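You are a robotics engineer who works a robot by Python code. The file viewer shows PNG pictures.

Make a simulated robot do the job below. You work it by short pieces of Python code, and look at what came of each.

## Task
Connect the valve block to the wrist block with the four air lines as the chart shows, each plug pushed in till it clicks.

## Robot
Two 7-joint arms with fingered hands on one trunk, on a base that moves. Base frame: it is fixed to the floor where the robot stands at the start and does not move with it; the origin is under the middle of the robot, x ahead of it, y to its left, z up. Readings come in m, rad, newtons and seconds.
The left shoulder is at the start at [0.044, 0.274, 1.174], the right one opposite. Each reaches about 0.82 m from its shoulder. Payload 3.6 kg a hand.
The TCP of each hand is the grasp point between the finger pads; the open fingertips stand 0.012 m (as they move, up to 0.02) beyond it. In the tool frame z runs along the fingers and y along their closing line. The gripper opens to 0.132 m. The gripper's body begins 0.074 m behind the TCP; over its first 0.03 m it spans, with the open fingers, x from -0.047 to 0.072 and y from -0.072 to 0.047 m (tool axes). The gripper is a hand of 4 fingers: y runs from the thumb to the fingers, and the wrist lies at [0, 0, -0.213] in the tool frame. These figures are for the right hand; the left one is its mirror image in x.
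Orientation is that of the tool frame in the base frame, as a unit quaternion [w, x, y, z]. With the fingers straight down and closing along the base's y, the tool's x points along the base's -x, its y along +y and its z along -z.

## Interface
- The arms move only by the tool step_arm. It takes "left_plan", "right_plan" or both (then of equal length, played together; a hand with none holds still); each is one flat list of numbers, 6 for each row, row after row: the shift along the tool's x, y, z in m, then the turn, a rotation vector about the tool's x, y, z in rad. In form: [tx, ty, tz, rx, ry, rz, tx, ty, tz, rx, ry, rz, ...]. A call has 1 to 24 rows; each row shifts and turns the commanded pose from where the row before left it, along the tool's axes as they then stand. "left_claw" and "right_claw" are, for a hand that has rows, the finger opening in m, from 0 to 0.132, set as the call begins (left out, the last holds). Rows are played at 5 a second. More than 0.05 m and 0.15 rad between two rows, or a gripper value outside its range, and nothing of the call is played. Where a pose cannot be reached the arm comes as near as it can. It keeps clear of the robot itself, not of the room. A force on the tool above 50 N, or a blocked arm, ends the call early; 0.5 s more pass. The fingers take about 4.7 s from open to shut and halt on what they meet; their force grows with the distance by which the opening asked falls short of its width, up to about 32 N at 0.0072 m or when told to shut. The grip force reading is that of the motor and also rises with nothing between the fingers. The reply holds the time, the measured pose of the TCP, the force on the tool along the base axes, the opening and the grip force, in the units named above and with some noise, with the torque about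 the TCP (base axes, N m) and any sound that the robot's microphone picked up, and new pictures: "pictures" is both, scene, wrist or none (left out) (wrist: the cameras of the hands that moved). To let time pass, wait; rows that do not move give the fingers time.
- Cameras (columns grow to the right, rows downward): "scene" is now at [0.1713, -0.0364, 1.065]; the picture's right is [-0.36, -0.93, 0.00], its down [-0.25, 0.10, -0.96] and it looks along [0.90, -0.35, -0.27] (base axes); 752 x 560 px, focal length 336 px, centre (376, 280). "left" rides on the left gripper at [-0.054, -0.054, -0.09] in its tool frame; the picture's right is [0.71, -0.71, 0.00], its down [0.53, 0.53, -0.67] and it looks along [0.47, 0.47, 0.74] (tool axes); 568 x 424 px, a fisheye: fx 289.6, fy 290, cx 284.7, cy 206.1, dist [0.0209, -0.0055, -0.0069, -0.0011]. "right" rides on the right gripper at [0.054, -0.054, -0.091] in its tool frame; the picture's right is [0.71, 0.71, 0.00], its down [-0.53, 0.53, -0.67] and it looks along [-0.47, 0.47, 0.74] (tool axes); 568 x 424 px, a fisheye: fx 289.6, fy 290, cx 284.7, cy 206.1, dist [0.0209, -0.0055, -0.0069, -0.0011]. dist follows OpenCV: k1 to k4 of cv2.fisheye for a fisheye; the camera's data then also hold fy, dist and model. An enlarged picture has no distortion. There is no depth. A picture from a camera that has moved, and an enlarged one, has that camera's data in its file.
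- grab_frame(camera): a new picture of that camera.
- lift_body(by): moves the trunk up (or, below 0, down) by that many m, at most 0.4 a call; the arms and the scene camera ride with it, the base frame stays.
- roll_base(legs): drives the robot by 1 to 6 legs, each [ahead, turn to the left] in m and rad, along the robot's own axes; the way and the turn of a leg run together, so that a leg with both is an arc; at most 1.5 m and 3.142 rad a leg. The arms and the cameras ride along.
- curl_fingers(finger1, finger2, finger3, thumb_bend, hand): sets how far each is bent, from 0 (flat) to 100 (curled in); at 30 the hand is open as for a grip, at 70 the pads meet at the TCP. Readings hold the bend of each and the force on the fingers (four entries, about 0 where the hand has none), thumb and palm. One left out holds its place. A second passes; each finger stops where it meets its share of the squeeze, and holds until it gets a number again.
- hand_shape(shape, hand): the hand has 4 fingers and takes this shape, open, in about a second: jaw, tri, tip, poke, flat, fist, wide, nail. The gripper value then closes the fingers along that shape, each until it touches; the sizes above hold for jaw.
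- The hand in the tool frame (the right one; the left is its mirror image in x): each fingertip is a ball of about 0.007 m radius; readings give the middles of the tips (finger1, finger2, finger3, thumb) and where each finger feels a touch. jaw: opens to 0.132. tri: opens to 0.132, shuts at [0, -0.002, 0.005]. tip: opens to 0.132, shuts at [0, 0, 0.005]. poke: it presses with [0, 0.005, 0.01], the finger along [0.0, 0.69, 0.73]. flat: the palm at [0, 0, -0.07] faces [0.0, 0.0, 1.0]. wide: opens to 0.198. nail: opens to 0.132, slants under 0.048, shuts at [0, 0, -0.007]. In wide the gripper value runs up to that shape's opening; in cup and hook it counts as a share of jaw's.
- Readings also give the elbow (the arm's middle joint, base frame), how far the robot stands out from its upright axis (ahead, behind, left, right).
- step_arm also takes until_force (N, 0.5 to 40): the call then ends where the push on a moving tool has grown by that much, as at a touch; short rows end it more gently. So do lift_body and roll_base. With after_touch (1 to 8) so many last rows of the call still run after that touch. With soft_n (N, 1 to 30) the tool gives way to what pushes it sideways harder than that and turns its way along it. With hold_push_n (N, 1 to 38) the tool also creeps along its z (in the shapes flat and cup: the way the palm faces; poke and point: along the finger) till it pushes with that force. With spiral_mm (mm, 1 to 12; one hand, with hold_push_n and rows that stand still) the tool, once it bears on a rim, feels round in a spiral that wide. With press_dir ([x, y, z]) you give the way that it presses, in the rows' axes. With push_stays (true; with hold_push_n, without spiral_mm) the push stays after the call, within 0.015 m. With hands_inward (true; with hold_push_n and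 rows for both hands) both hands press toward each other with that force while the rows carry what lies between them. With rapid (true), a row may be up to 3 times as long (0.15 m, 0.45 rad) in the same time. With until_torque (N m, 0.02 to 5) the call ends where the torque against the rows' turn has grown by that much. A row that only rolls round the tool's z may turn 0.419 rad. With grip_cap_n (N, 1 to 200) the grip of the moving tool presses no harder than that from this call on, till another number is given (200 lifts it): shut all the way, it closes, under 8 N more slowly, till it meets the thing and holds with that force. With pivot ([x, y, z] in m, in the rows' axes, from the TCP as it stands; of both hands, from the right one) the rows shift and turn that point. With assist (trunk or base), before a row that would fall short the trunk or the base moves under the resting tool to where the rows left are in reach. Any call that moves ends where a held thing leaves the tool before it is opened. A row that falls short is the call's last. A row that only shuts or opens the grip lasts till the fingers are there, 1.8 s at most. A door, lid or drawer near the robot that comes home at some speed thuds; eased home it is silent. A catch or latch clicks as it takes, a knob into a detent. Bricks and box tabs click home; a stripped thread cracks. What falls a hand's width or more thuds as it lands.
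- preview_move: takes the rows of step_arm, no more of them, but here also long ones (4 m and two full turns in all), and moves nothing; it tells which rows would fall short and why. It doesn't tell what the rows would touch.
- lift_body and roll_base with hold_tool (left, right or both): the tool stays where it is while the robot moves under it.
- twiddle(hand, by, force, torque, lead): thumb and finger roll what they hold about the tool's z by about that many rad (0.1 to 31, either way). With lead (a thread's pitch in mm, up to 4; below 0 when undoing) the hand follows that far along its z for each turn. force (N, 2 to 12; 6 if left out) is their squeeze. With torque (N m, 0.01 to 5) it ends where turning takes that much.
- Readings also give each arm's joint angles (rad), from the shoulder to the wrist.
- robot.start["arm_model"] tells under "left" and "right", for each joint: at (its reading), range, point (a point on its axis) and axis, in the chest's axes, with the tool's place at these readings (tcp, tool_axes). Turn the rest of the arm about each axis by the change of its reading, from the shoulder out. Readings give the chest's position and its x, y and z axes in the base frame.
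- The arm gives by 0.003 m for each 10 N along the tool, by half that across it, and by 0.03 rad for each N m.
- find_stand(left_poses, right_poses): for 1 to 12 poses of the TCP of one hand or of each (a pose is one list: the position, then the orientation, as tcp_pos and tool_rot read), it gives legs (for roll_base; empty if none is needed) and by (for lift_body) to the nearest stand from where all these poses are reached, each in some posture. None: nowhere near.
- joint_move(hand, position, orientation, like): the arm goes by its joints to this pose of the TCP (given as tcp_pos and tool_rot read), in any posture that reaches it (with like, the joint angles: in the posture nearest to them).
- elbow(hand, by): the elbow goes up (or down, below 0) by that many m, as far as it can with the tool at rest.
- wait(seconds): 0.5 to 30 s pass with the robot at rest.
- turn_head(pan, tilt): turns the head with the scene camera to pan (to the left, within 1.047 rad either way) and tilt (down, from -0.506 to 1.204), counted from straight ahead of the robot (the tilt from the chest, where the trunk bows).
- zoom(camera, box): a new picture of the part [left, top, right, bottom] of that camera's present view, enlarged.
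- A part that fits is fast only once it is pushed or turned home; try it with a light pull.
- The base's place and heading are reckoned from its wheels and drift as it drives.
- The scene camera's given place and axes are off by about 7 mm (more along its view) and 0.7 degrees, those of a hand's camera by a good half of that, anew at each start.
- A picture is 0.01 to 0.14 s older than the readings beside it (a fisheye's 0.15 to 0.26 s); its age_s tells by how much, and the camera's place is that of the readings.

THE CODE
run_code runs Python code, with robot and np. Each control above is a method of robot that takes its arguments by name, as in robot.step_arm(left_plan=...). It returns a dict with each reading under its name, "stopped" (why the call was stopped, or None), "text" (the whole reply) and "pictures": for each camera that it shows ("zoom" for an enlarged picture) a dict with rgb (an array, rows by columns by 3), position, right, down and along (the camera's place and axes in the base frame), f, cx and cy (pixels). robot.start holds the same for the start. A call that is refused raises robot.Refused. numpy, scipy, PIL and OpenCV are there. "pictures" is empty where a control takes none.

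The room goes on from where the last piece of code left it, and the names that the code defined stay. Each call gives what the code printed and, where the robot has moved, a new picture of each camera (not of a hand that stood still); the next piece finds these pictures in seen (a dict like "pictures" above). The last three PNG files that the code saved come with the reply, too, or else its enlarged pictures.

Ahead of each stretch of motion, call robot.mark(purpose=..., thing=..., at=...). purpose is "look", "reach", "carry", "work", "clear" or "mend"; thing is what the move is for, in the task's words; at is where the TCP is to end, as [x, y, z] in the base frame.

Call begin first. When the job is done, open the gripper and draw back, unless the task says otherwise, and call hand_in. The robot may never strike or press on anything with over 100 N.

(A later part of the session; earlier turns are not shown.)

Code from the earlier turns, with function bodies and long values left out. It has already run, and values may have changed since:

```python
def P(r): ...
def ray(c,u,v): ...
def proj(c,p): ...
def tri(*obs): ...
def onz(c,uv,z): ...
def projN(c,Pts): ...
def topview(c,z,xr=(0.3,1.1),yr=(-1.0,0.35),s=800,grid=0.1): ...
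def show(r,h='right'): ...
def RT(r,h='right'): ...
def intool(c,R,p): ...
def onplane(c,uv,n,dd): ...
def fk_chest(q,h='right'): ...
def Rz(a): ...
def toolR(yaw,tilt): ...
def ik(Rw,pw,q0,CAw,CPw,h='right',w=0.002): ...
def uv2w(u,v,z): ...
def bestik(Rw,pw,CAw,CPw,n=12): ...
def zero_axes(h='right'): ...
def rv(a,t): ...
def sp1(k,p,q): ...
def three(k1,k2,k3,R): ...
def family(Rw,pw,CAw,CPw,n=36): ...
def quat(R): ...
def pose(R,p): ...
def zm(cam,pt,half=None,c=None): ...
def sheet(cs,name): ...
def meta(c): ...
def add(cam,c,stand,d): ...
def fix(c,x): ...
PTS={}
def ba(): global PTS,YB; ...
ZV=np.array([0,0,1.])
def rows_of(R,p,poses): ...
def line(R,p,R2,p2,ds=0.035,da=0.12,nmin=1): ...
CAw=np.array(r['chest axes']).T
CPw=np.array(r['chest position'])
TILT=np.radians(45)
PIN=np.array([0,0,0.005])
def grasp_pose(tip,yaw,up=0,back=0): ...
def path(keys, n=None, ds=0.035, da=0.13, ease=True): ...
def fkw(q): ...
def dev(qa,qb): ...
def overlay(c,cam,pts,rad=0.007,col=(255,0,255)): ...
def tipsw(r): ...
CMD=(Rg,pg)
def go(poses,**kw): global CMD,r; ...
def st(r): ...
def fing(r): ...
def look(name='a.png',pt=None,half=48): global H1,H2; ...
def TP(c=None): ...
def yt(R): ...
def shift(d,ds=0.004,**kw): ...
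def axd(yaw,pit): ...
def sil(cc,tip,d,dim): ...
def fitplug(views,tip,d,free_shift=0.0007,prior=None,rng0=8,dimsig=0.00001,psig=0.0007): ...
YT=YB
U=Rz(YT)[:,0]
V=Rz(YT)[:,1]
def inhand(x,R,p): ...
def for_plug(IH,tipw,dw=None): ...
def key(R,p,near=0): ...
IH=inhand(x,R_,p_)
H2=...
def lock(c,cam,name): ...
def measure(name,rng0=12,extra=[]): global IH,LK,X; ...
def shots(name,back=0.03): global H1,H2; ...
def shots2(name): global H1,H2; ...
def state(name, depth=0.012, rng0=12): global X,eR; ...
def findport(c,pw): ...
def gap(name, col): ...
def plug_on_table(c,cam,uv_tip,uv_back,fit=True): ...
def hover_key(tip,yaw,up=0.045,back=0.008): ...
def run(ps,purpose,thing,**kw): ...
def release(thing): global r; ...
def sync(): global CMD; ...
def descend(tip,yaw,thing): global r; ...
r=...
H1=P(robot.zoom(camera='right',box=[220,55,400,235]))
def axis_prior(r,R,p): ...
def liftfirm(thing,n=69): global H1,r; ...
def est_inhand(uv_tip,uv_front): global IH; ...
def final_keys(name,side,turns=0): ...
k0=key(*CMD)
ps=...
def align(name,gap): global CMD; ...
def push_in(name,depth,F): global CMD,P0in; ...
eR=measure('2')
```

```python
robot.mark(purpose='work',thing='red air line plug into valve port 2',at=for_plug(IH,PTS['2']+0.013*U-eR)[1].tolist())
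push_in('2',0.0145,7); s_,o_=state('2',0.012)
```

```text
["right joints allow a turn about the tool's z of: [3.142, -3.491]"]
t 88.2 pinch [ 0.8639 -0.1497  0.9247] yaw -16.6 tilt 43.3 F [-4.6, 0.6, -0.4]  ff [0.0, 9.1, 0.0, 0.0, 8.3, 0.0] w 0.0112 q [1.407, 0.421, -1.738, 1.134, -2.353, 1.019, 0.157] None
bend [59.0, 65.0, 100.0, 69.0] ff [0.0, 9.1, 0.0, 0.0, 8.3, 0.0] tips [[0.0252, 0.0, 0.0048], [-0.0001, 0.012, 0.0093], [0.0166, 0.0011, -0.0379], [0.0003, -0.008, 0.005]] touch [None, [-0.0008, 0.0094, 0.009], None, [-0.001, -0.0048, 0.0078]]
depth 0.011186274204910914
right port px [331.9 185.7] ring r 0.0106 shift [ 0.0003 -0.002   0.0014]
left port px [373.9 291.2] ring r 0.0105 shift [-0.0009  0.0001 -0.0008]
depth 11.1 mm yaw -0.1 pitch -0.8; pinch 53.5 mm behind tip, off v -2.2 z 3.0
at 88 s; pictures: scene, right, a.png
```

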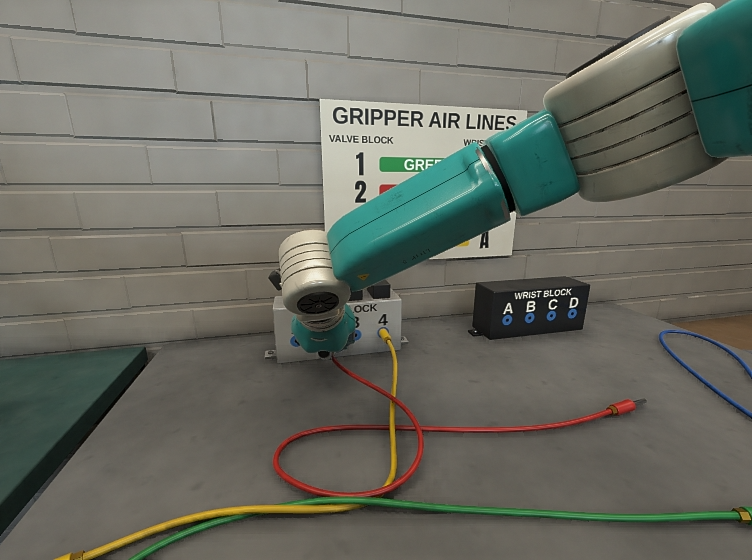

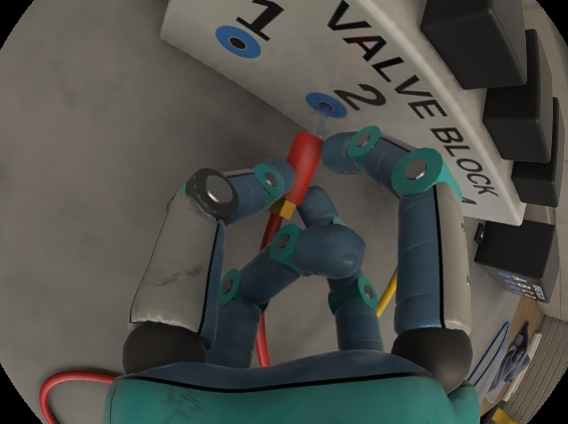

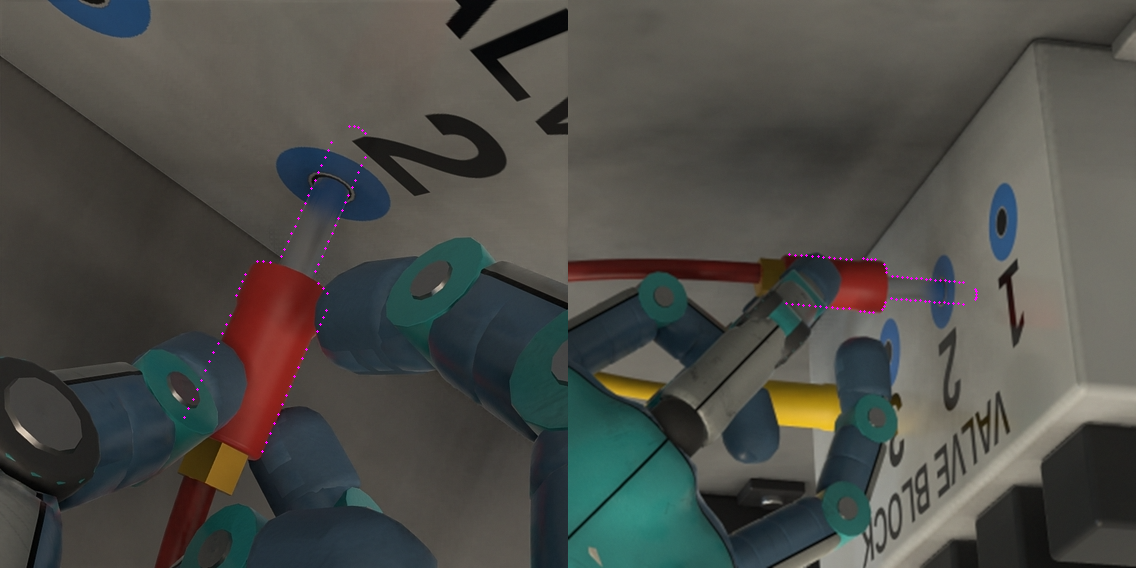

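```python
def behind_nut(name,thing,dv=0.0013,dz=-0.0012):
    global r
    depth=(X[:3]-PTS[name])@U
    Rp=toolR(YT,np.radians(43)); pp=PTS[name]-(0.0725-depth)*U+dv*V+dz*ZV-Rp@PIN
    robot.mark(purpose='work',thing=thing,at=pp.tolist())
    r=robot.curl_fingers(hand='right',finger1=58,finger2=63.5,thumb_bend=63.5); sync()
    go(line(*CMD,Rp,pp,ds=0.006,da=0.05)); st(r)
    r=robot.curl_fingers(hand='right',finger2=76,thumb_bend=72.5); st(r); fing(r)
    return state(name,depth)
behind_nut('2','red air line plug into valve port 2')
```

```text
["right joints allow a turn about the tool's z of: [3.316, -3.665]"]
t 90.4 pinch [ 0.8481 -0.148   0.9194] yaw -8.2 tilt 43.2 F [-0.8, 0.1, 0.1]  ff [0.0, 0.0, 0.0, 0.0, 0.1, 0.0] w 0.0187 q [1.401, 0.51, -1.765, 1.295, -2.433, 0.951, 0.148] None
t 91.6 pinch [ 0.8482 -0.148   0.9197] yaw -8.2 tilt 43.2 F [-0.8, 0.2, -0.9] [0.02, -0.05, -0.05] ff [0.0, 0.2, 0.0, 0.0, 0.6, 0.0] w 0.0137 q [1.401, 0.51, -1.765, 1.295, -2.431, 0.951, 0.148] None
bend [57.0, 68.0, 100.0, 70.0] ff [0.0, 0.2, 0.0, 0.0, 0.6, 0.0] tips [[0.0279, -0.0002, 0.0051], [-0.0001, 0.0111, 0.0051], [0.0166, 0.0011, -0.0379], [-0.0006, -0.0054, 0.0042]] touch [None, None, None, [0.0034, -0.0033, 0.0092]]
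right port px [424.  130.9] ring r 0.0107 shift [ 0.0005 -0.0016  0.0015]
left port px [373.1 292. ] ring r 0.0105 shift [-0.0009  0.0001 -0.0007]
depth 11.1 mm yaw 0.6 pitch 0.3; pinch 72.8 mm behind tip, off v -1.4 z 1.3
at 92 s; pictures: scene, right, a.png
```

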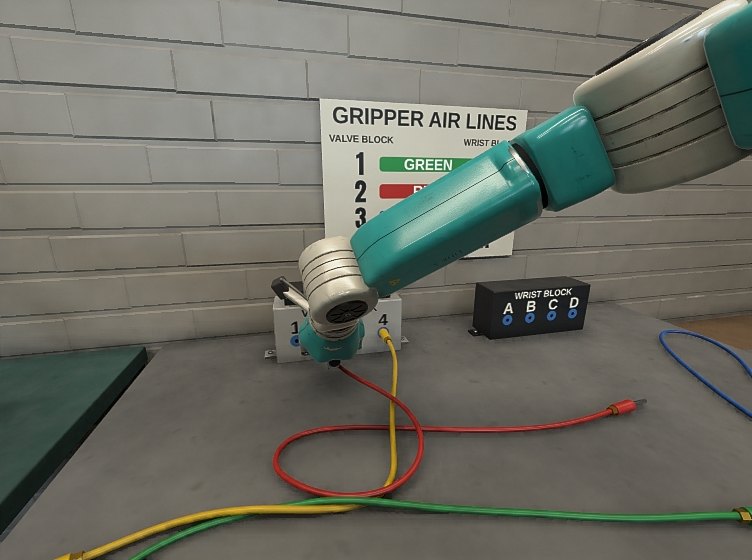

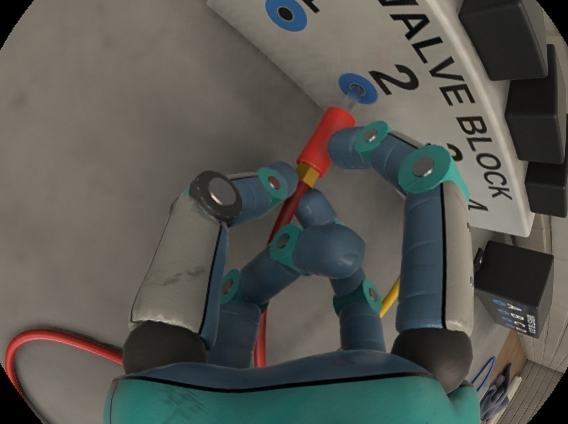

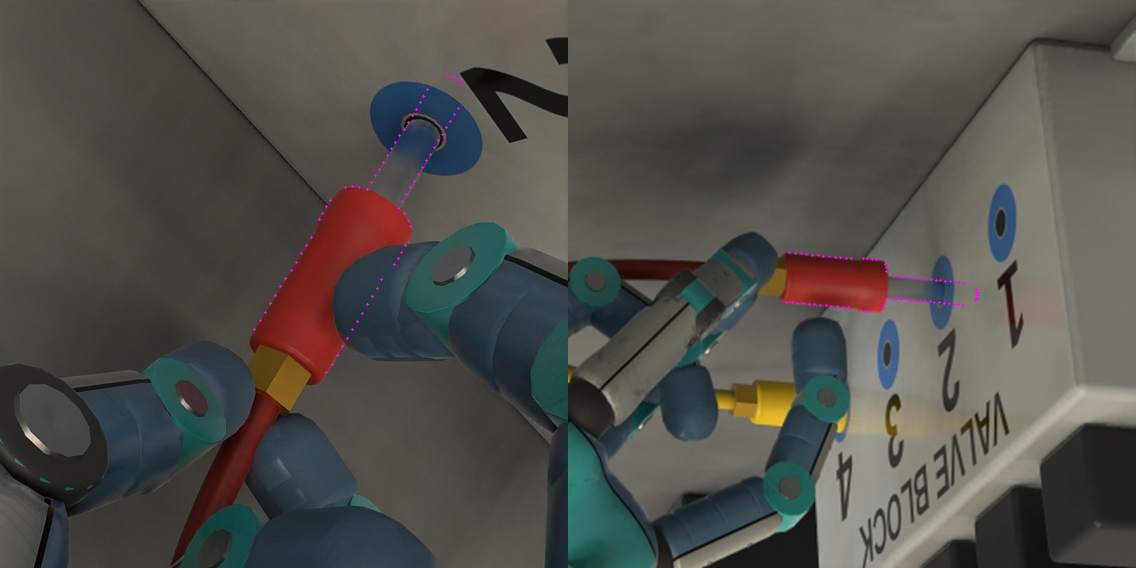

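```python
def press(name,thing,extra=0.0138):
    depth=(X[:3]-PTS[name])@U; R_,p_=CMD; L=0.0303-depth+extra
    robot.mark(purpose='work',thing=thing,at=(p_+(0.0303-depth+0.004)*U).tolist())
    go(line(R_,p_,R_,p_+L*U-0.001*ZV,ds=0.002),until_force=27); st(r); fing(r)
    shots2(name); sheet([H1,H2],'a.png'); return 'snap' in r['text'] or 'click' in r['text']
ok=press('2','red air line plug into valve port 2'); print(ok)
```

```text
["right joints allow a turn about the tool's z of: [3.491, -3.491]", 'heard: snap']
t 95.4 pinch [ 0.8705 -0.1482  0.9175] yaw -7.9 tilt 42.7 F [-20.1, 1.8, 1.3]  ff [0.0, 7.7, 0.0, 0.0, 8.2, 0.0] w 0.0136 q [1.393, 0.454, -1.752, 1.131, -2.356, 0.873, 0.037] None
bend [57.0, 68.0, 100.0, 68.0] ff [0.0, 7.7, 0.0, 0.0, 8.2, 0.0] tips [[0.0279, -0.0002, 0.0051], [0.0002, 0.0125, 0.003], [0.0166, 0.0011, -0.0379], [-0.0002, -0.0034, 0.0036]] touch [None, [0.0013, 0.0104, 0.0049], None, [0.0022, -0.0006, 0.0057]]
True
at 95 s; pictures: scene, right, a.png
```

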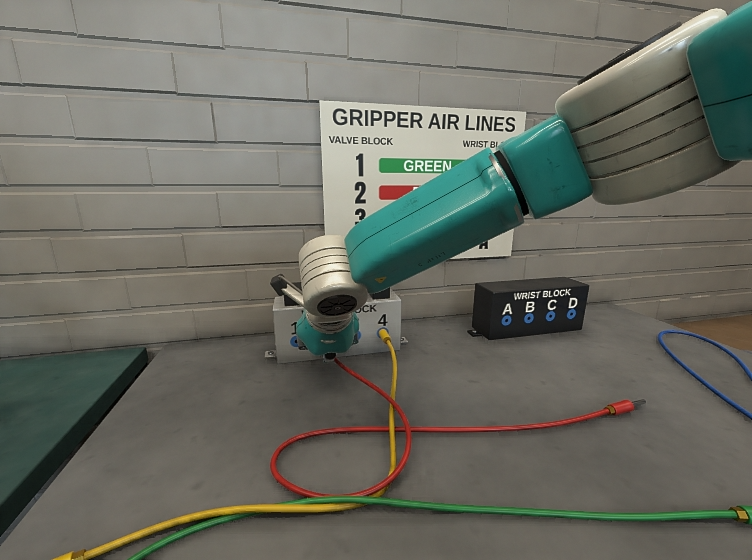

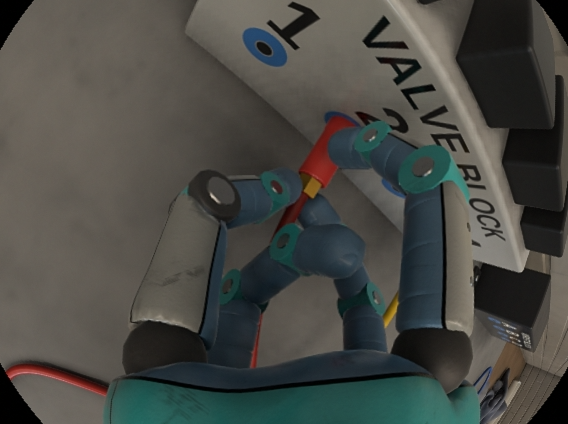

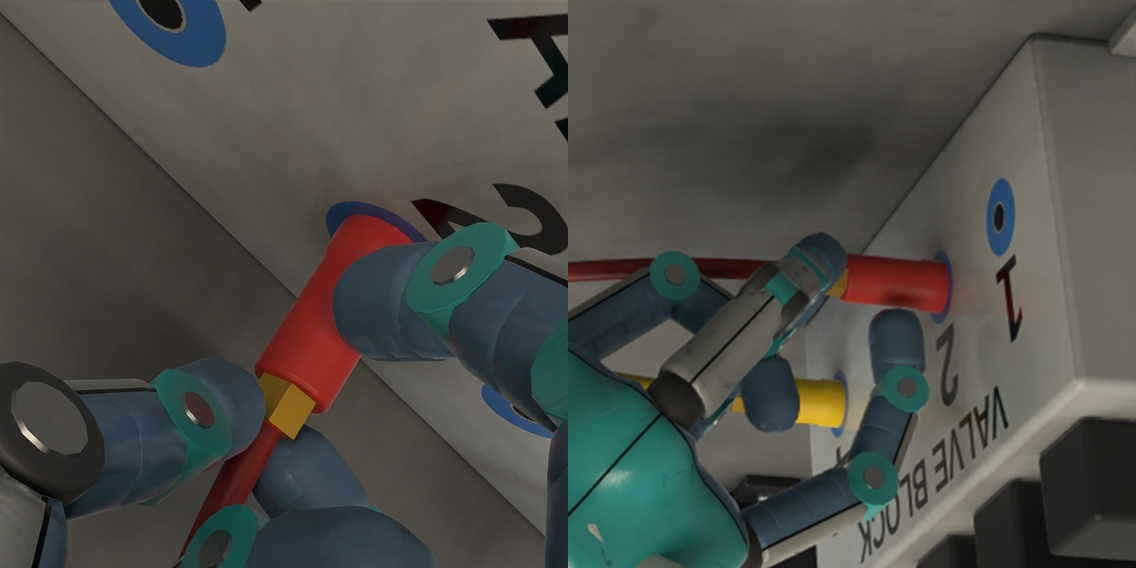

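```python
def pull(name,thing):
    R_,p_=CMD; F=max(0,-np.array(r['right_force'])@U); L=(F+5.5)*0.00062
    robot.mark(purpose='work',thing=thing,at=(RT(r)[1]-0.005*U).tolist())
    go(line(R_,p_,R_,p_-L*U,ds=0.0035)); st(r); shots2(name); sheet([H1,H2],'a.png')
pull('2','light pull on the red plug in port 2')
M4=P(robot.zoom(camera='scene',box=[612,456,752,560])); sheet([M4],'b.png')
```

```text
["right joints allow a turn about the tool's z of: [3.491, -3.491]"]
t 96.7 pinch [ 0.8664 -0.149   0.9183] yaw -7.9 tilt 43.3 F [2.8, 2.3, -1.0]  ff [0.1, 0.0, 0.1, 0.0, 0.4, 0.0] w 0.0136 q [1.396, 0.48, -1.754, 1.192, -2.396, 0.901, 0.08] None
at 97 s; pictures: scene, right, left, a.png, b.png
```

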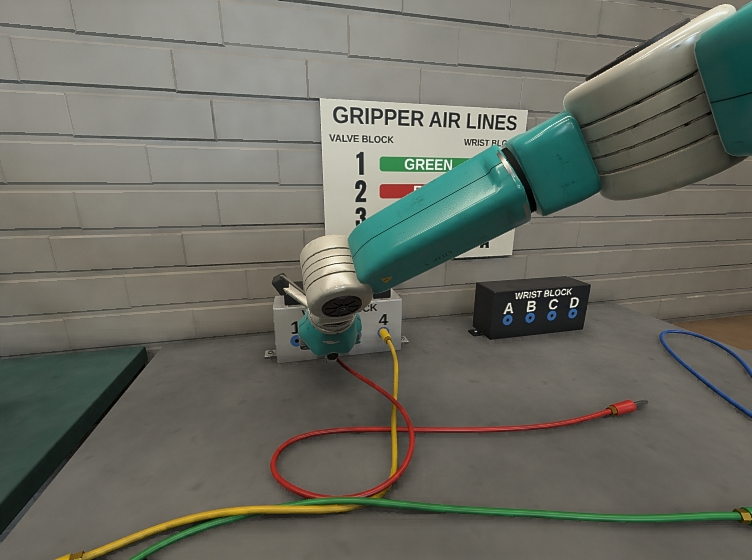

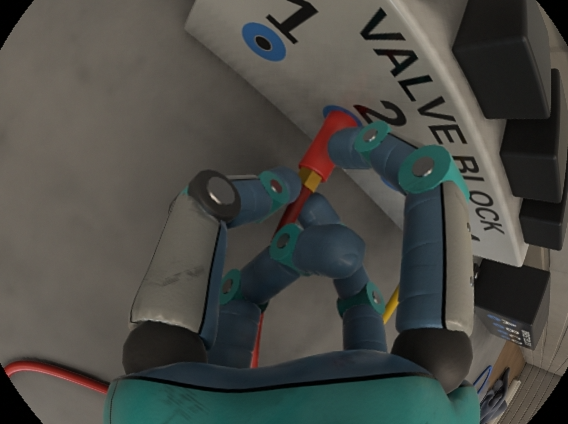

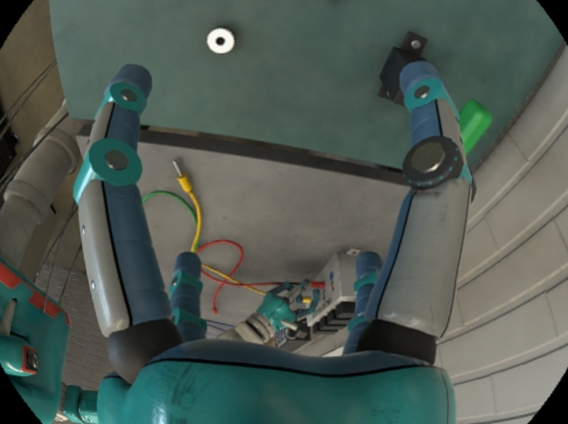

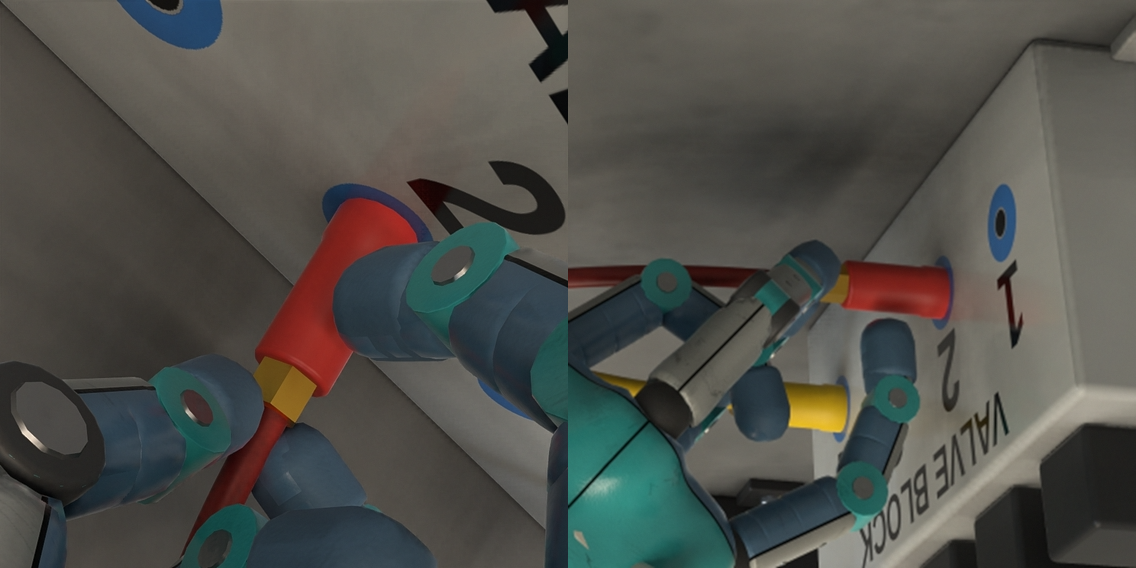

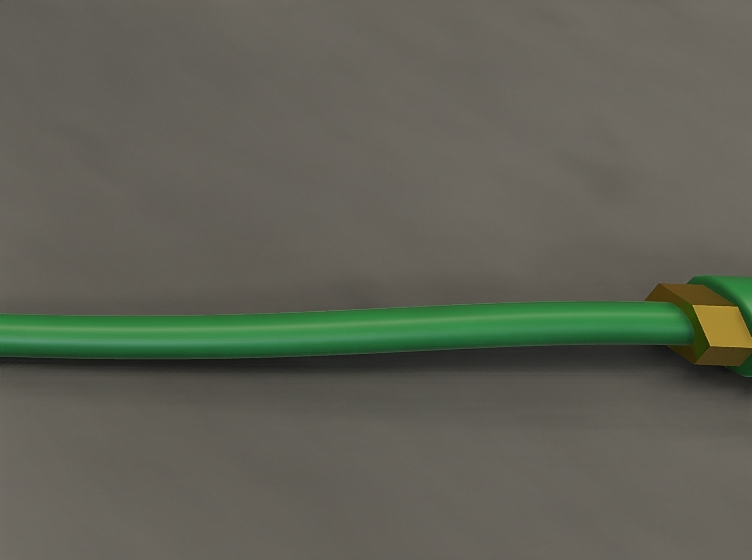

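```python
nb,yaw=plug_on_table(M4,'scene',(678,324),(560,325)); tip=nb+0.0665*Rz(yaw)[:,0]; print(tip)
for up in(0.045,0):
    for x in family(*grasp_pose(tip,yaw,up=up),CAw,CPw,n=36):
        if x[1][5]>0 and x[2][2]>1: print(up,round(x[0],2),x[1].round(2),x[2].round(2))
R_,p_=TP(); k0=key(R_,p_); kh=hover_key(tip,yaw)
ps=path([k0,k0+np.r_[-0.02*U+0.035*ZV,0,0],[0.66,-0.32,0.99,np.radians(-50),TILT],kh],n=20)
print(robot.preview_move(right_plan=rows_of(R_,p_,ps+[grasp_pose(tip,yaw,up=0.02),grasp_pose(tip,yaw)]))['text'])
```

```text
tip [ 0.4839 -0.4289  0.8893] yaw -110.8 len 0.0197
[ 0.4603 -0.4911  0.8893]
0.045 0.02 [ 1.86  0.86 -2.55  2.1  -1.56  1.22  1.7 ] [ 0.5  -0.41  1.35]
0.045 0.18 [ 1.74  0.97 -2.39  2.1  -1.63  1.37  1.69] [ 0.48 -0.45  1.33]
0.045 0.37 [ 1.6   1.07 -2.19  2.1  -1.71  1.53  1.68] [ 0.47 -0.48  1.3 ]
0.045 0.32 [ 1.41  1.14 -1.97  2.1  -1.79  1.68  1.65] [ 0.45 -0.5   1.27]
0.045 0.17 [ 1.2   1.18 -1.71  2.1  -1.88  1.83  1.61] [ 0.43 -0.52  1.24]
0.045 0.03 [ 0.97  1.18 -1.43  2.1  -1.97  1.98  1.55] [ 0.41 -0.53  1.2 ]
0 0.05 [ 1.71  0.8  -2.52  2.   -1.61  1.19  1.74] [ 0.51 -0.41  1.31]
0 0.21 [ 1.6   0.91 -2.36  2.   -1.7   1.34  1.73] [ 0.49 -0.44  1.29]
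0 0.4 [ 1.46  1.   -2.17  2.   -1.78  1.49  1.7 ] [ 0.48 -0.47  1.27]
0 0.37 [ 1.3   1.07 -1.95  2.   -1.87  1.64  1.66] [ 0.46 -0.49  1.24]
0 0.22 [ 1.1   1.1  -1.72  2.   -1.96  1.78  1.61] [ 0.44 -0.51  1.21]
0 0.09 [ 0.9   1.11 -1.47  2.   -2.07  1.92  1.54] [ 0.41 -0.52  1.18]
every row is in reach
right fingertips at the last pose, as now bent (base frame): [[0.469, -0.458, 0.909], [0.465, -0.434, 0.89], [0.483, -0.423, 0.931], [0.481, -0.441, 0.89]]
at 97 s; pictures: scene
```

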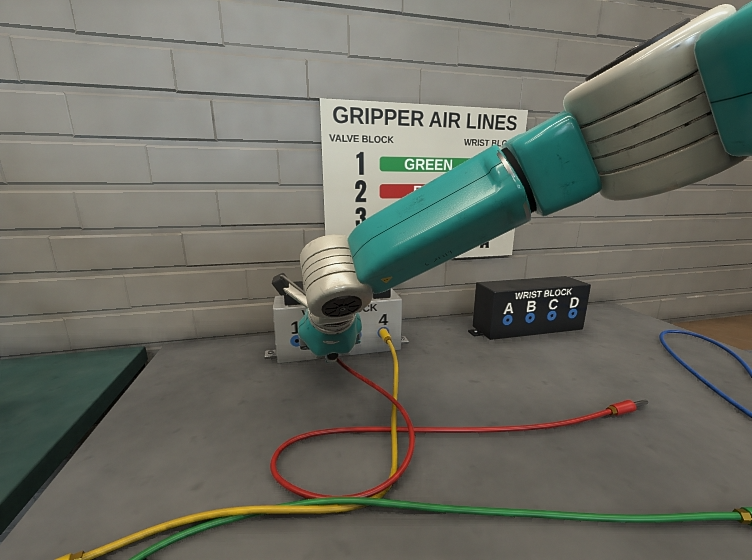

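```python
release('red plug in port 2'); k0=key(*CMD)
ps=path([k0,k0+np.r_[-0.02*U+0.04*ZV,0,0],[0.66,-0.32,1.0,np.radians(-50),TILT],kh],n=21)
if run(ps,'reach','green air line, first plug'):
    H1=P(robot.zoom(camera='right',box=[190,55,390,255]))
```

```text
bend [59.0, 62.0, 100.0, 63.0] ff [0.0, 0.0, 0.1, 0.0, 0.0, 0.0] tips [[0.0249, -0.0003, 0.0051], [-0.0004, 0.0204, 0.0047], [0.0166, 0.0011, -0.0379], [-0.0002, -0.0194, 0.0044]] touch None
21 [0.031 0.116] every row is in reach
["right joints allow a turn about the tool's z of: [1.396, -4.712]"]
t 102.2 pinch [ 0.4817 -0.4341  0.9321] yaw -110.9 tilt 45.0 F [0.6, -0.4, -0.7]  ff [0.1, 0.0, 0.0, 0.0, 0.0, 0.1] w 0.0165 q [1.314, 1.147, -1.908, 2.131, -1.847, 1.712, 1.7] None
at 102 s; pictures: scene, right, 268_zoom.png
```

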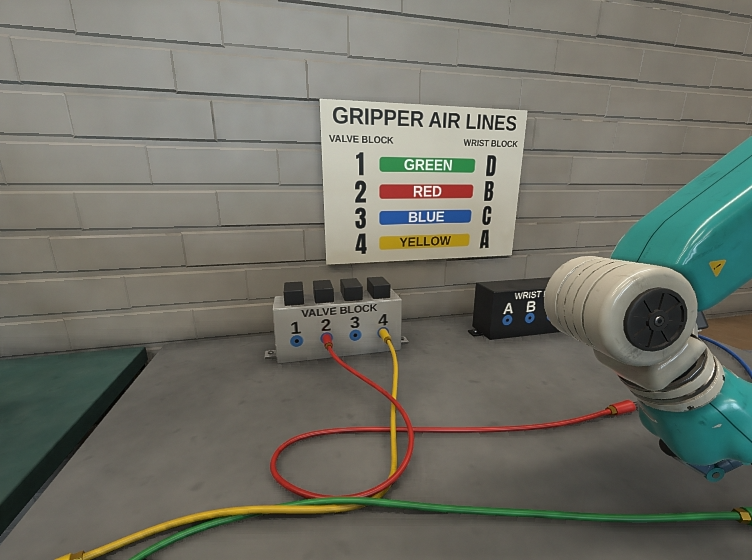

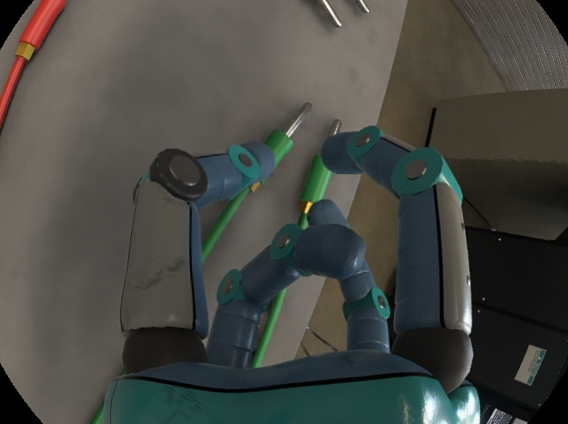

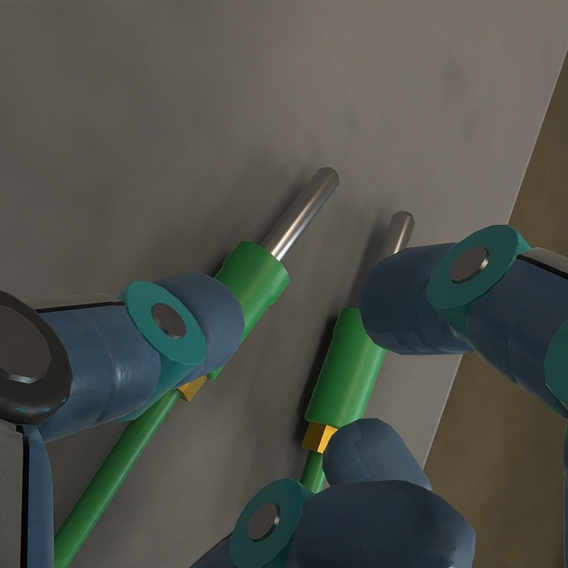

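```python
plug_on_table(H1,'right',(406,212),(318,447))
tip,yaw=plug_on_table(H1,'right',(333,169),(180,391))
def pick(tip,yaw,thing,thing2):
    global r,H1
    if descend(tip,yaw,thing):
        r=robot.curl_fingers(hand='right',finger2=67,thumb_bend=67); st(r); fing(r); ff=r['right_finger forces']
        if min(ff[1],ff[4])>1.2 and abs(ff[1]-ff[4])<1.5:
            liftfirm(thing2,68.3); return True
    H1=P(robot.zoom(camera='right',box=[220,55,400,235])); return False
print(pick(tip,yaw,'green air line, first plug','green air line plug to valve port 1'))
```

```text
tip [ 0.4335 -0.4912  0.8893] yaw -99.6 len 0.0649
tip [ 0.4578 -0.493   0.8893] yaw -113.2 len 0.0660
8 [0.008 0.014] every row is in reach
["right joints allow a turn about the tool's z of: [1.396, -4.712]"]
t 104.6 pinch [ 0.4784 -0.441   0.8892] yaw -113.2 tilt 45.0 F [1.1, 0.7, -0.1]  ff [0.0, 0.0, 0.1, 0.0, 0.0, 0.1] w 0.0165 q [1.223, 1.096, -1.923, 2.021, -1.895, 1.649, 1.705] None
z 0.8916083706331454
bend [59.0, 62.0, 100.0, 62.0] ff [0.0, 0.0, 0.1, 0.0, 0.0, 0.1] tips [[0.0249, -0.0003, 0.0051], [-0.0004, 0.0204, 0.0047], [0.0166, 0.0011, -0.0379], [-0.0002, -0.0194, 0.0044]] touch None
t 105.9 pinch [ 0.4789 -0.4415  0.8895] yaw -113.2 tilt 45.0 F [0.4, 0.8, 1.5] [-0.1, 0.34, 0.14] ff [0.1, 2.4, 0.1, 0.1, 2.2, 0.0] w 0.0126 q [1.223, 1.098, -1.923, 2.021, -1.895, 1.648, 1.702] None
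bend [59.0, 67.0, 100.0, 68.0] ff [0.1, 2.4, 0.1, 0.1, 2.2, 0.0] tips [[0.0249, -0.0003, 0.0051], [0.0, 0.0123, 0.0063], [0.0166, 0.0011, -0.0379], [0.0, -0.012, 0.0055]] touch [None, [-0.0014, 0.0073, 0.007], None, [-0.0012, -0.007, 0.007]]
["right joints allow a turn about the tool's z of: [1.396, -4.712]"]
bend [59.0, 67.0, 100.0, 67.0] ff [0.0, 2.1, 0.1, 0.0, 2.4, 0.0] tips [[0.0249, -0.0003, 0.0051], [-0.0002, 0.0103, 0.0054], [0.0166, 0.0011, -0.0379], [0.0003, -0.0112, 0.0055]] touch [None, [-0.0011, 0.007, 0.0061], None, [-0.0011, -0.0064, 0.0062]]
t 107.8 pinch [ 0.478  -0.4411  0.8982] yaw -113.2 tilt 45.0 F [-0.1, -0.1, 0.5] [-0.16, -0.01, -0.36] ff [0.0, 4.4, 0.1, 0.0, 4.5, 0.0] w 0.012 q [1.236, 1.112, -1.918, 2.042, -1.887, 1.66, 1.702] None
bend [59.0, 66.0, 100.0, 67.0] ff [0.0, 4.4, 0.1, 0.0, 4.5, 0.0] tips [[0.0249, -0.0003, 0.0051], [0.0004, 0.0119, 0.0073], [0.0166, 0.0011, -0.0379], [-0.0001, -0.01, 0.0057]] touch [None, [-0.001, 0.0076, 0.0071], None, [-0.0006, -0.007, 0.0056]]
True
at 108 s; pictures: scene, right, 279_zoom.png
```

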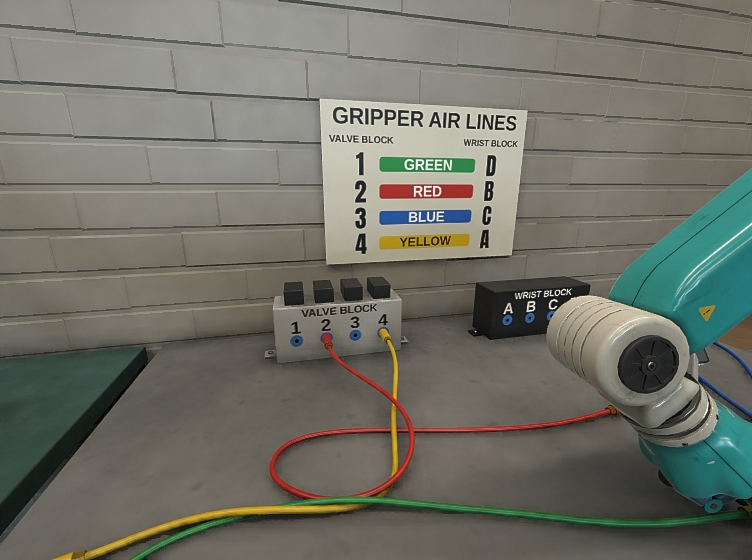

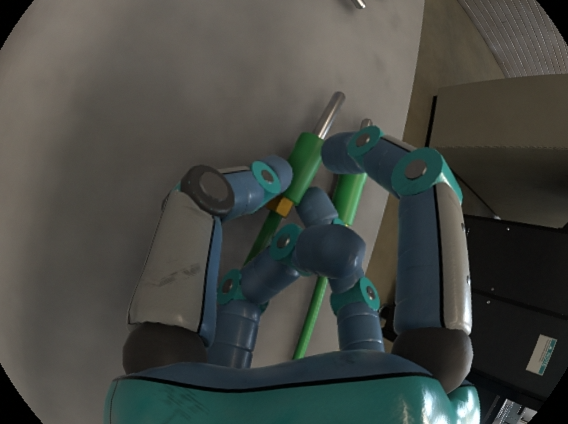

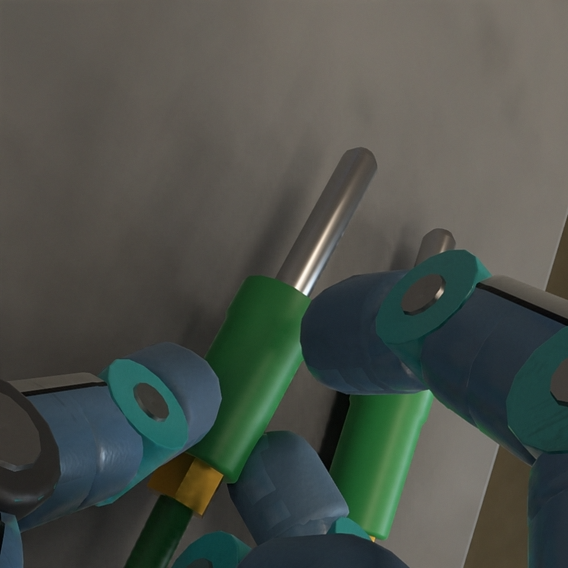

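```python
sheet(est_inhand((367,149),(287,302)),'b.png')
sync(); k0=key(*CMD)
ps=path([k0,k0+np.r_[0.02,0.015,0.06,0.12,0],[0.70,-0.29,1.07,np.radians(-55),TILT],[0.79,-0.13,1.02,np.radians(-18),TILT]]+final_keys('1',0),n=24)
if run(ps,'carry','green air line plug to valve port 1'):
    fing(r); shots('1'); eR=measure('1',rng0=16)
```

```text
in hand yaw 3.2 pitch 0.6, tip 56.3 mm ahead (array([ 0.0365, -0.0037,  0.0464]), array([ 0.7134, -0.0555,  0.6986]))
24 [0.03  0.111] every row is in reach
["right joints allow a turn about the tool's z of: [3.142, -3.491]"]
t 113.2 pinch [ 0.8464 -0.1006  0.9252] yaw -11.3 tilt 44.5 F [0.5, -0.4, 0.1]  ff [0.0, 4.8, 0.0, 0.0, 4.3, 0.0] w 0.0114 q [1.499, 0.337, -1.881, 1.18, -2.328, 0.97, 0.274] None
bend [59.0, 66.0, 100.0, 67.0] ff [0.0, 4.8, 0.0, 0.0, 4.3, 0.0] tips [[0.0249, -0.0003, 0.0051], [0.0004, 0.0119, 0.0073], [0.0166, 0.0011, -0.0379], [-0.0001, -0.0099, 0.0042]] touch [None, [-0.0005, 0.0078, 0.0073], None, [-0.0015, -0.005, 0.006]]
right port px [325.4 170.4] ring r 0.0105 shift [-0.0002 -0.001   0.0005]
left port px [358.1 292.5] ring r 0.0106 shift [-0.     -0.0001  0.0001]
tip-port u,v,z mm [-12.8   4.5   3.9] yaw err 5.6 pitch 2.9 resid [-0.1 -0.  -0. ]
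at 113 s; pictures: scene, right, b.png, a.png
```

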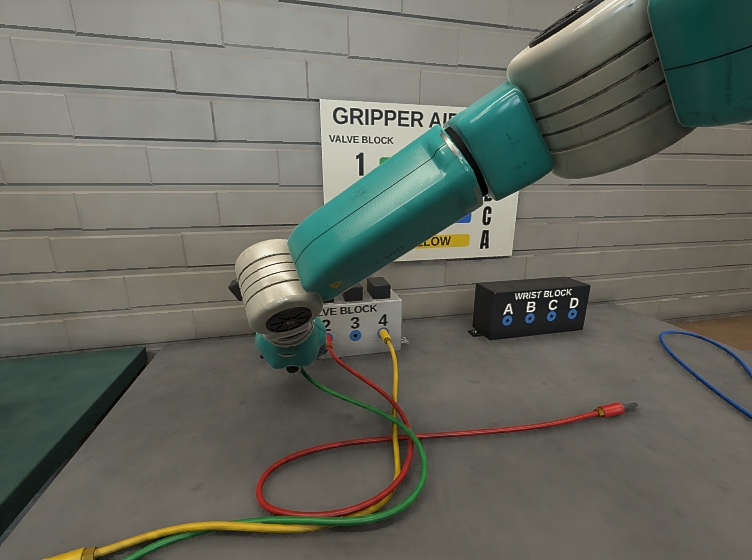

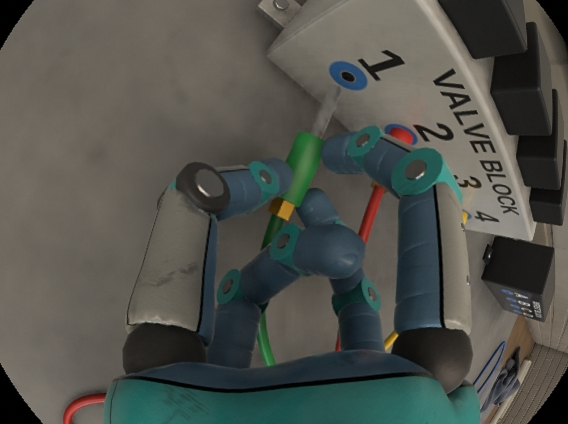

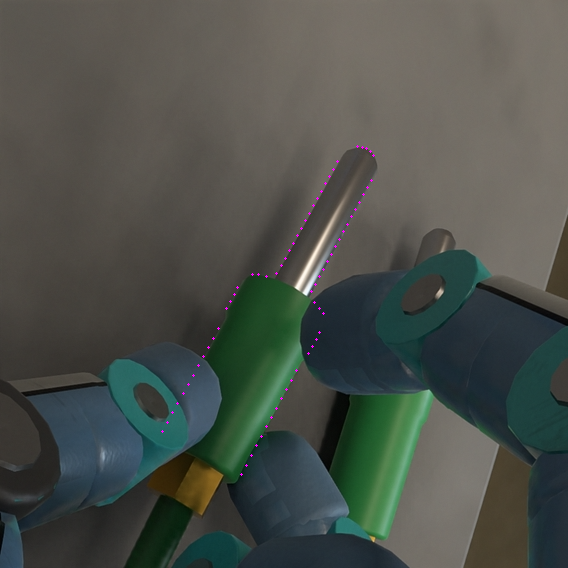

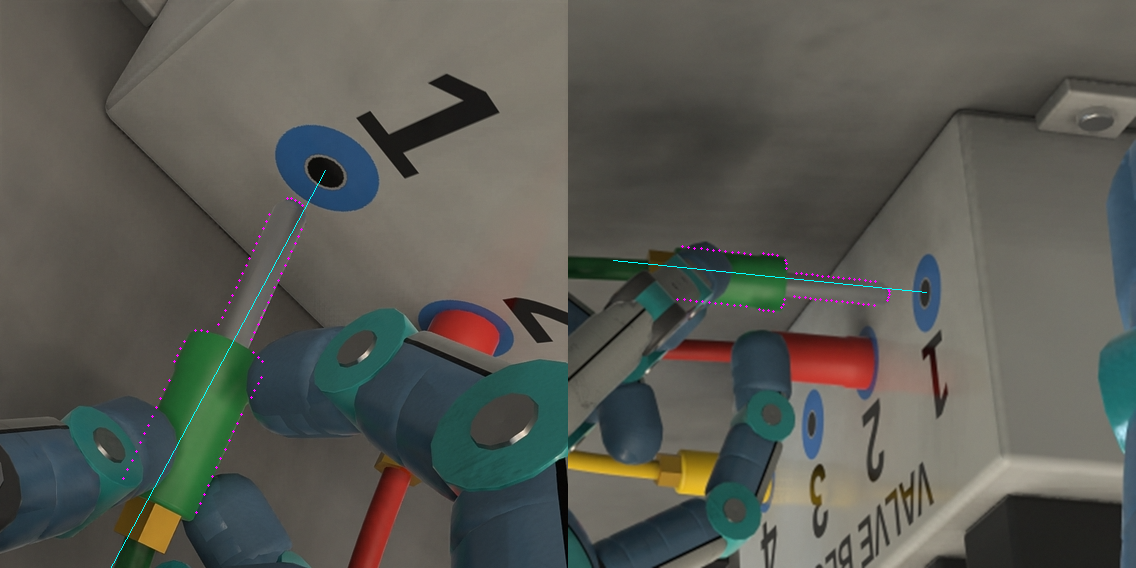

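```python
def start_plug(name,thing):
    global eR
    robot.mark(purpose='carry',thing=thing,at=for_plug(IH,PTS[name]-0.0035*U-eR)[1].tolist())
    align(name,0.0035); shots(name); eR=measure(name); e=X[:3]-PTS[name]
    import shutil; shutil.copy('a.png','b.png')
    if np.hypot(e@V,e[2])<0.0027 and abs(X[3]-YT)<0.06 and abs(X[4])<0.06 and np.abs(X[5:8]).max()<0.0005:
        robot.mark(purpose='work',thing=thing,at=for_plug(IH,PTS[name]+0.012*U-eR)[1].tolist())
        push_in(name,0.0145,7); state(name,(RT(r)[1]-P0in)@U); return True
    return False
print(start_plug('1','green air line plug into valve port 1'))
```

```text
["right joints allow a turn about the tool's z of: [3.142, -3.316]"]
t 114.0 pinch [ 0.8567 -0.0999  0.9243] yaw -16.7 tilt 41.6 F [-0.1, -0.2, -0.6]  ff [0.1, 4.8, 0.1, 0.0, 4.4, 0.1] w 0.0114 q [1.489, 0.281, -1.843, 1.035, -2.201, 0.993, 0.188] None
right port px [303.8 182.5] ring r 0.0105 shift [-0.0014 -0.0014  0.    ]
left port px [357.6 291.9] ring r 0.0106 shift [ 0.     -0.0002  0.0004]
tip-port u,v,z mm [-5.1  1.   2.3] yaw err 0.0 pitch 0.2 resid [-0.5 -0.1 -0.1]
False
at 114 s; pictures: scene, right, a.png, b.png
```

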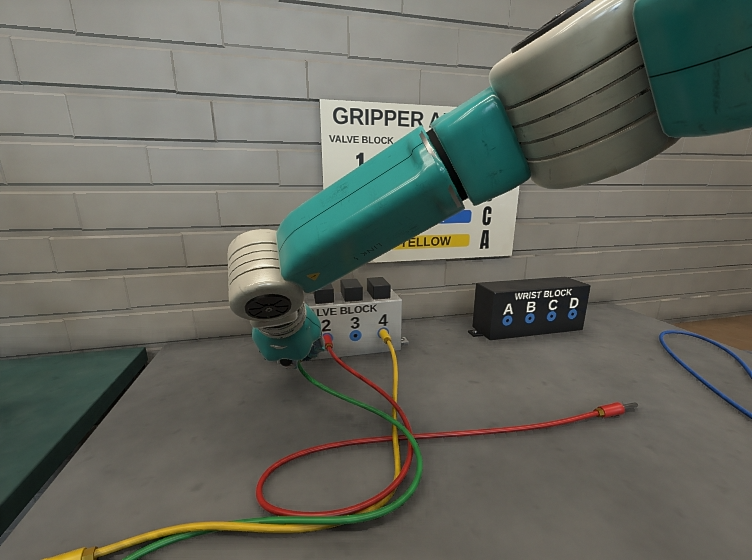

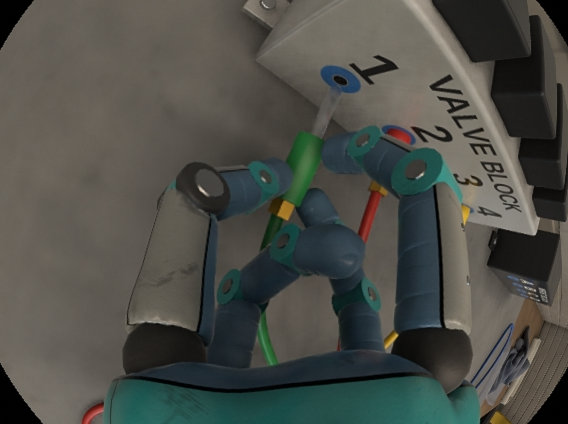

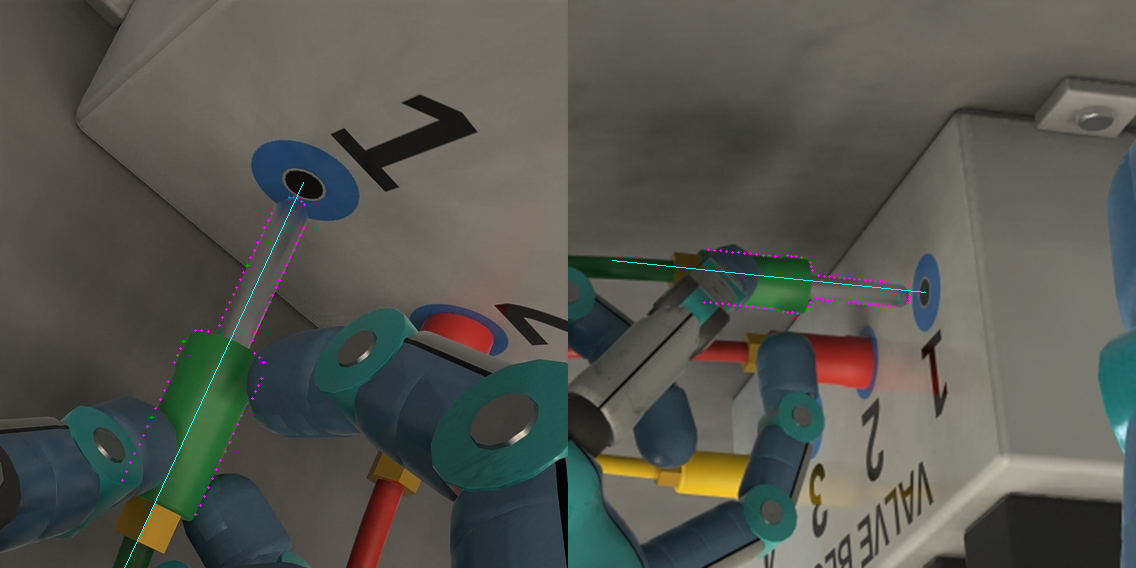

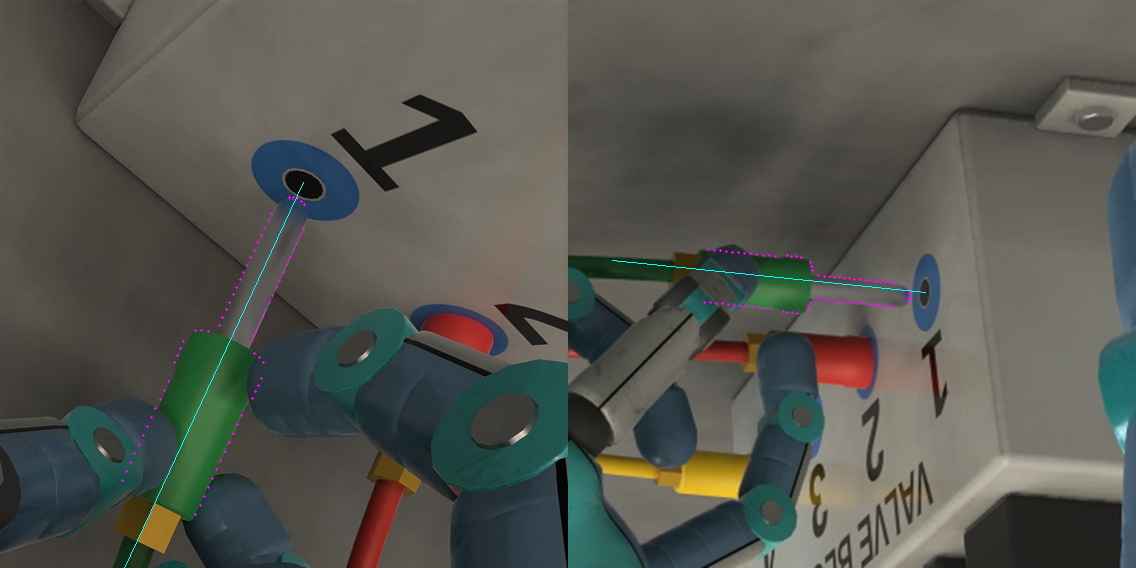

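```python
r=robot.wait(seconds=0.5); st(r); shots('1'); eR=measure('1')
```

```text
t 114.5 pinch [ 0.8563 -0.0996  0.9241] yaw -16.7 tilt 41.6 F [-0.3, -0.2, 0.5] [-0.06, -0.44, 0.06] ff [0.1, 4.9, 0.0, 0.0, 4.3, 0.0] w 0.0114 q [1.489, 0.281, -1.845, 1.037, -2.203, 0.993, 0.19] None
right port px [299.2 185.5] ring r 0.0106 shift [-0.0005 -0.002   0.001 ]
left port px [358.1 291.7] ring r 0.0106 shift [-0.0001 -0.0002  0.0004]
tip-port u,v,z mm [-3.5 -0.5  1.6] yaw err 0.1 pitch 0.8 resid [-0.   0.  -0.1]
at 115 s; pictures: scene, a.png
```

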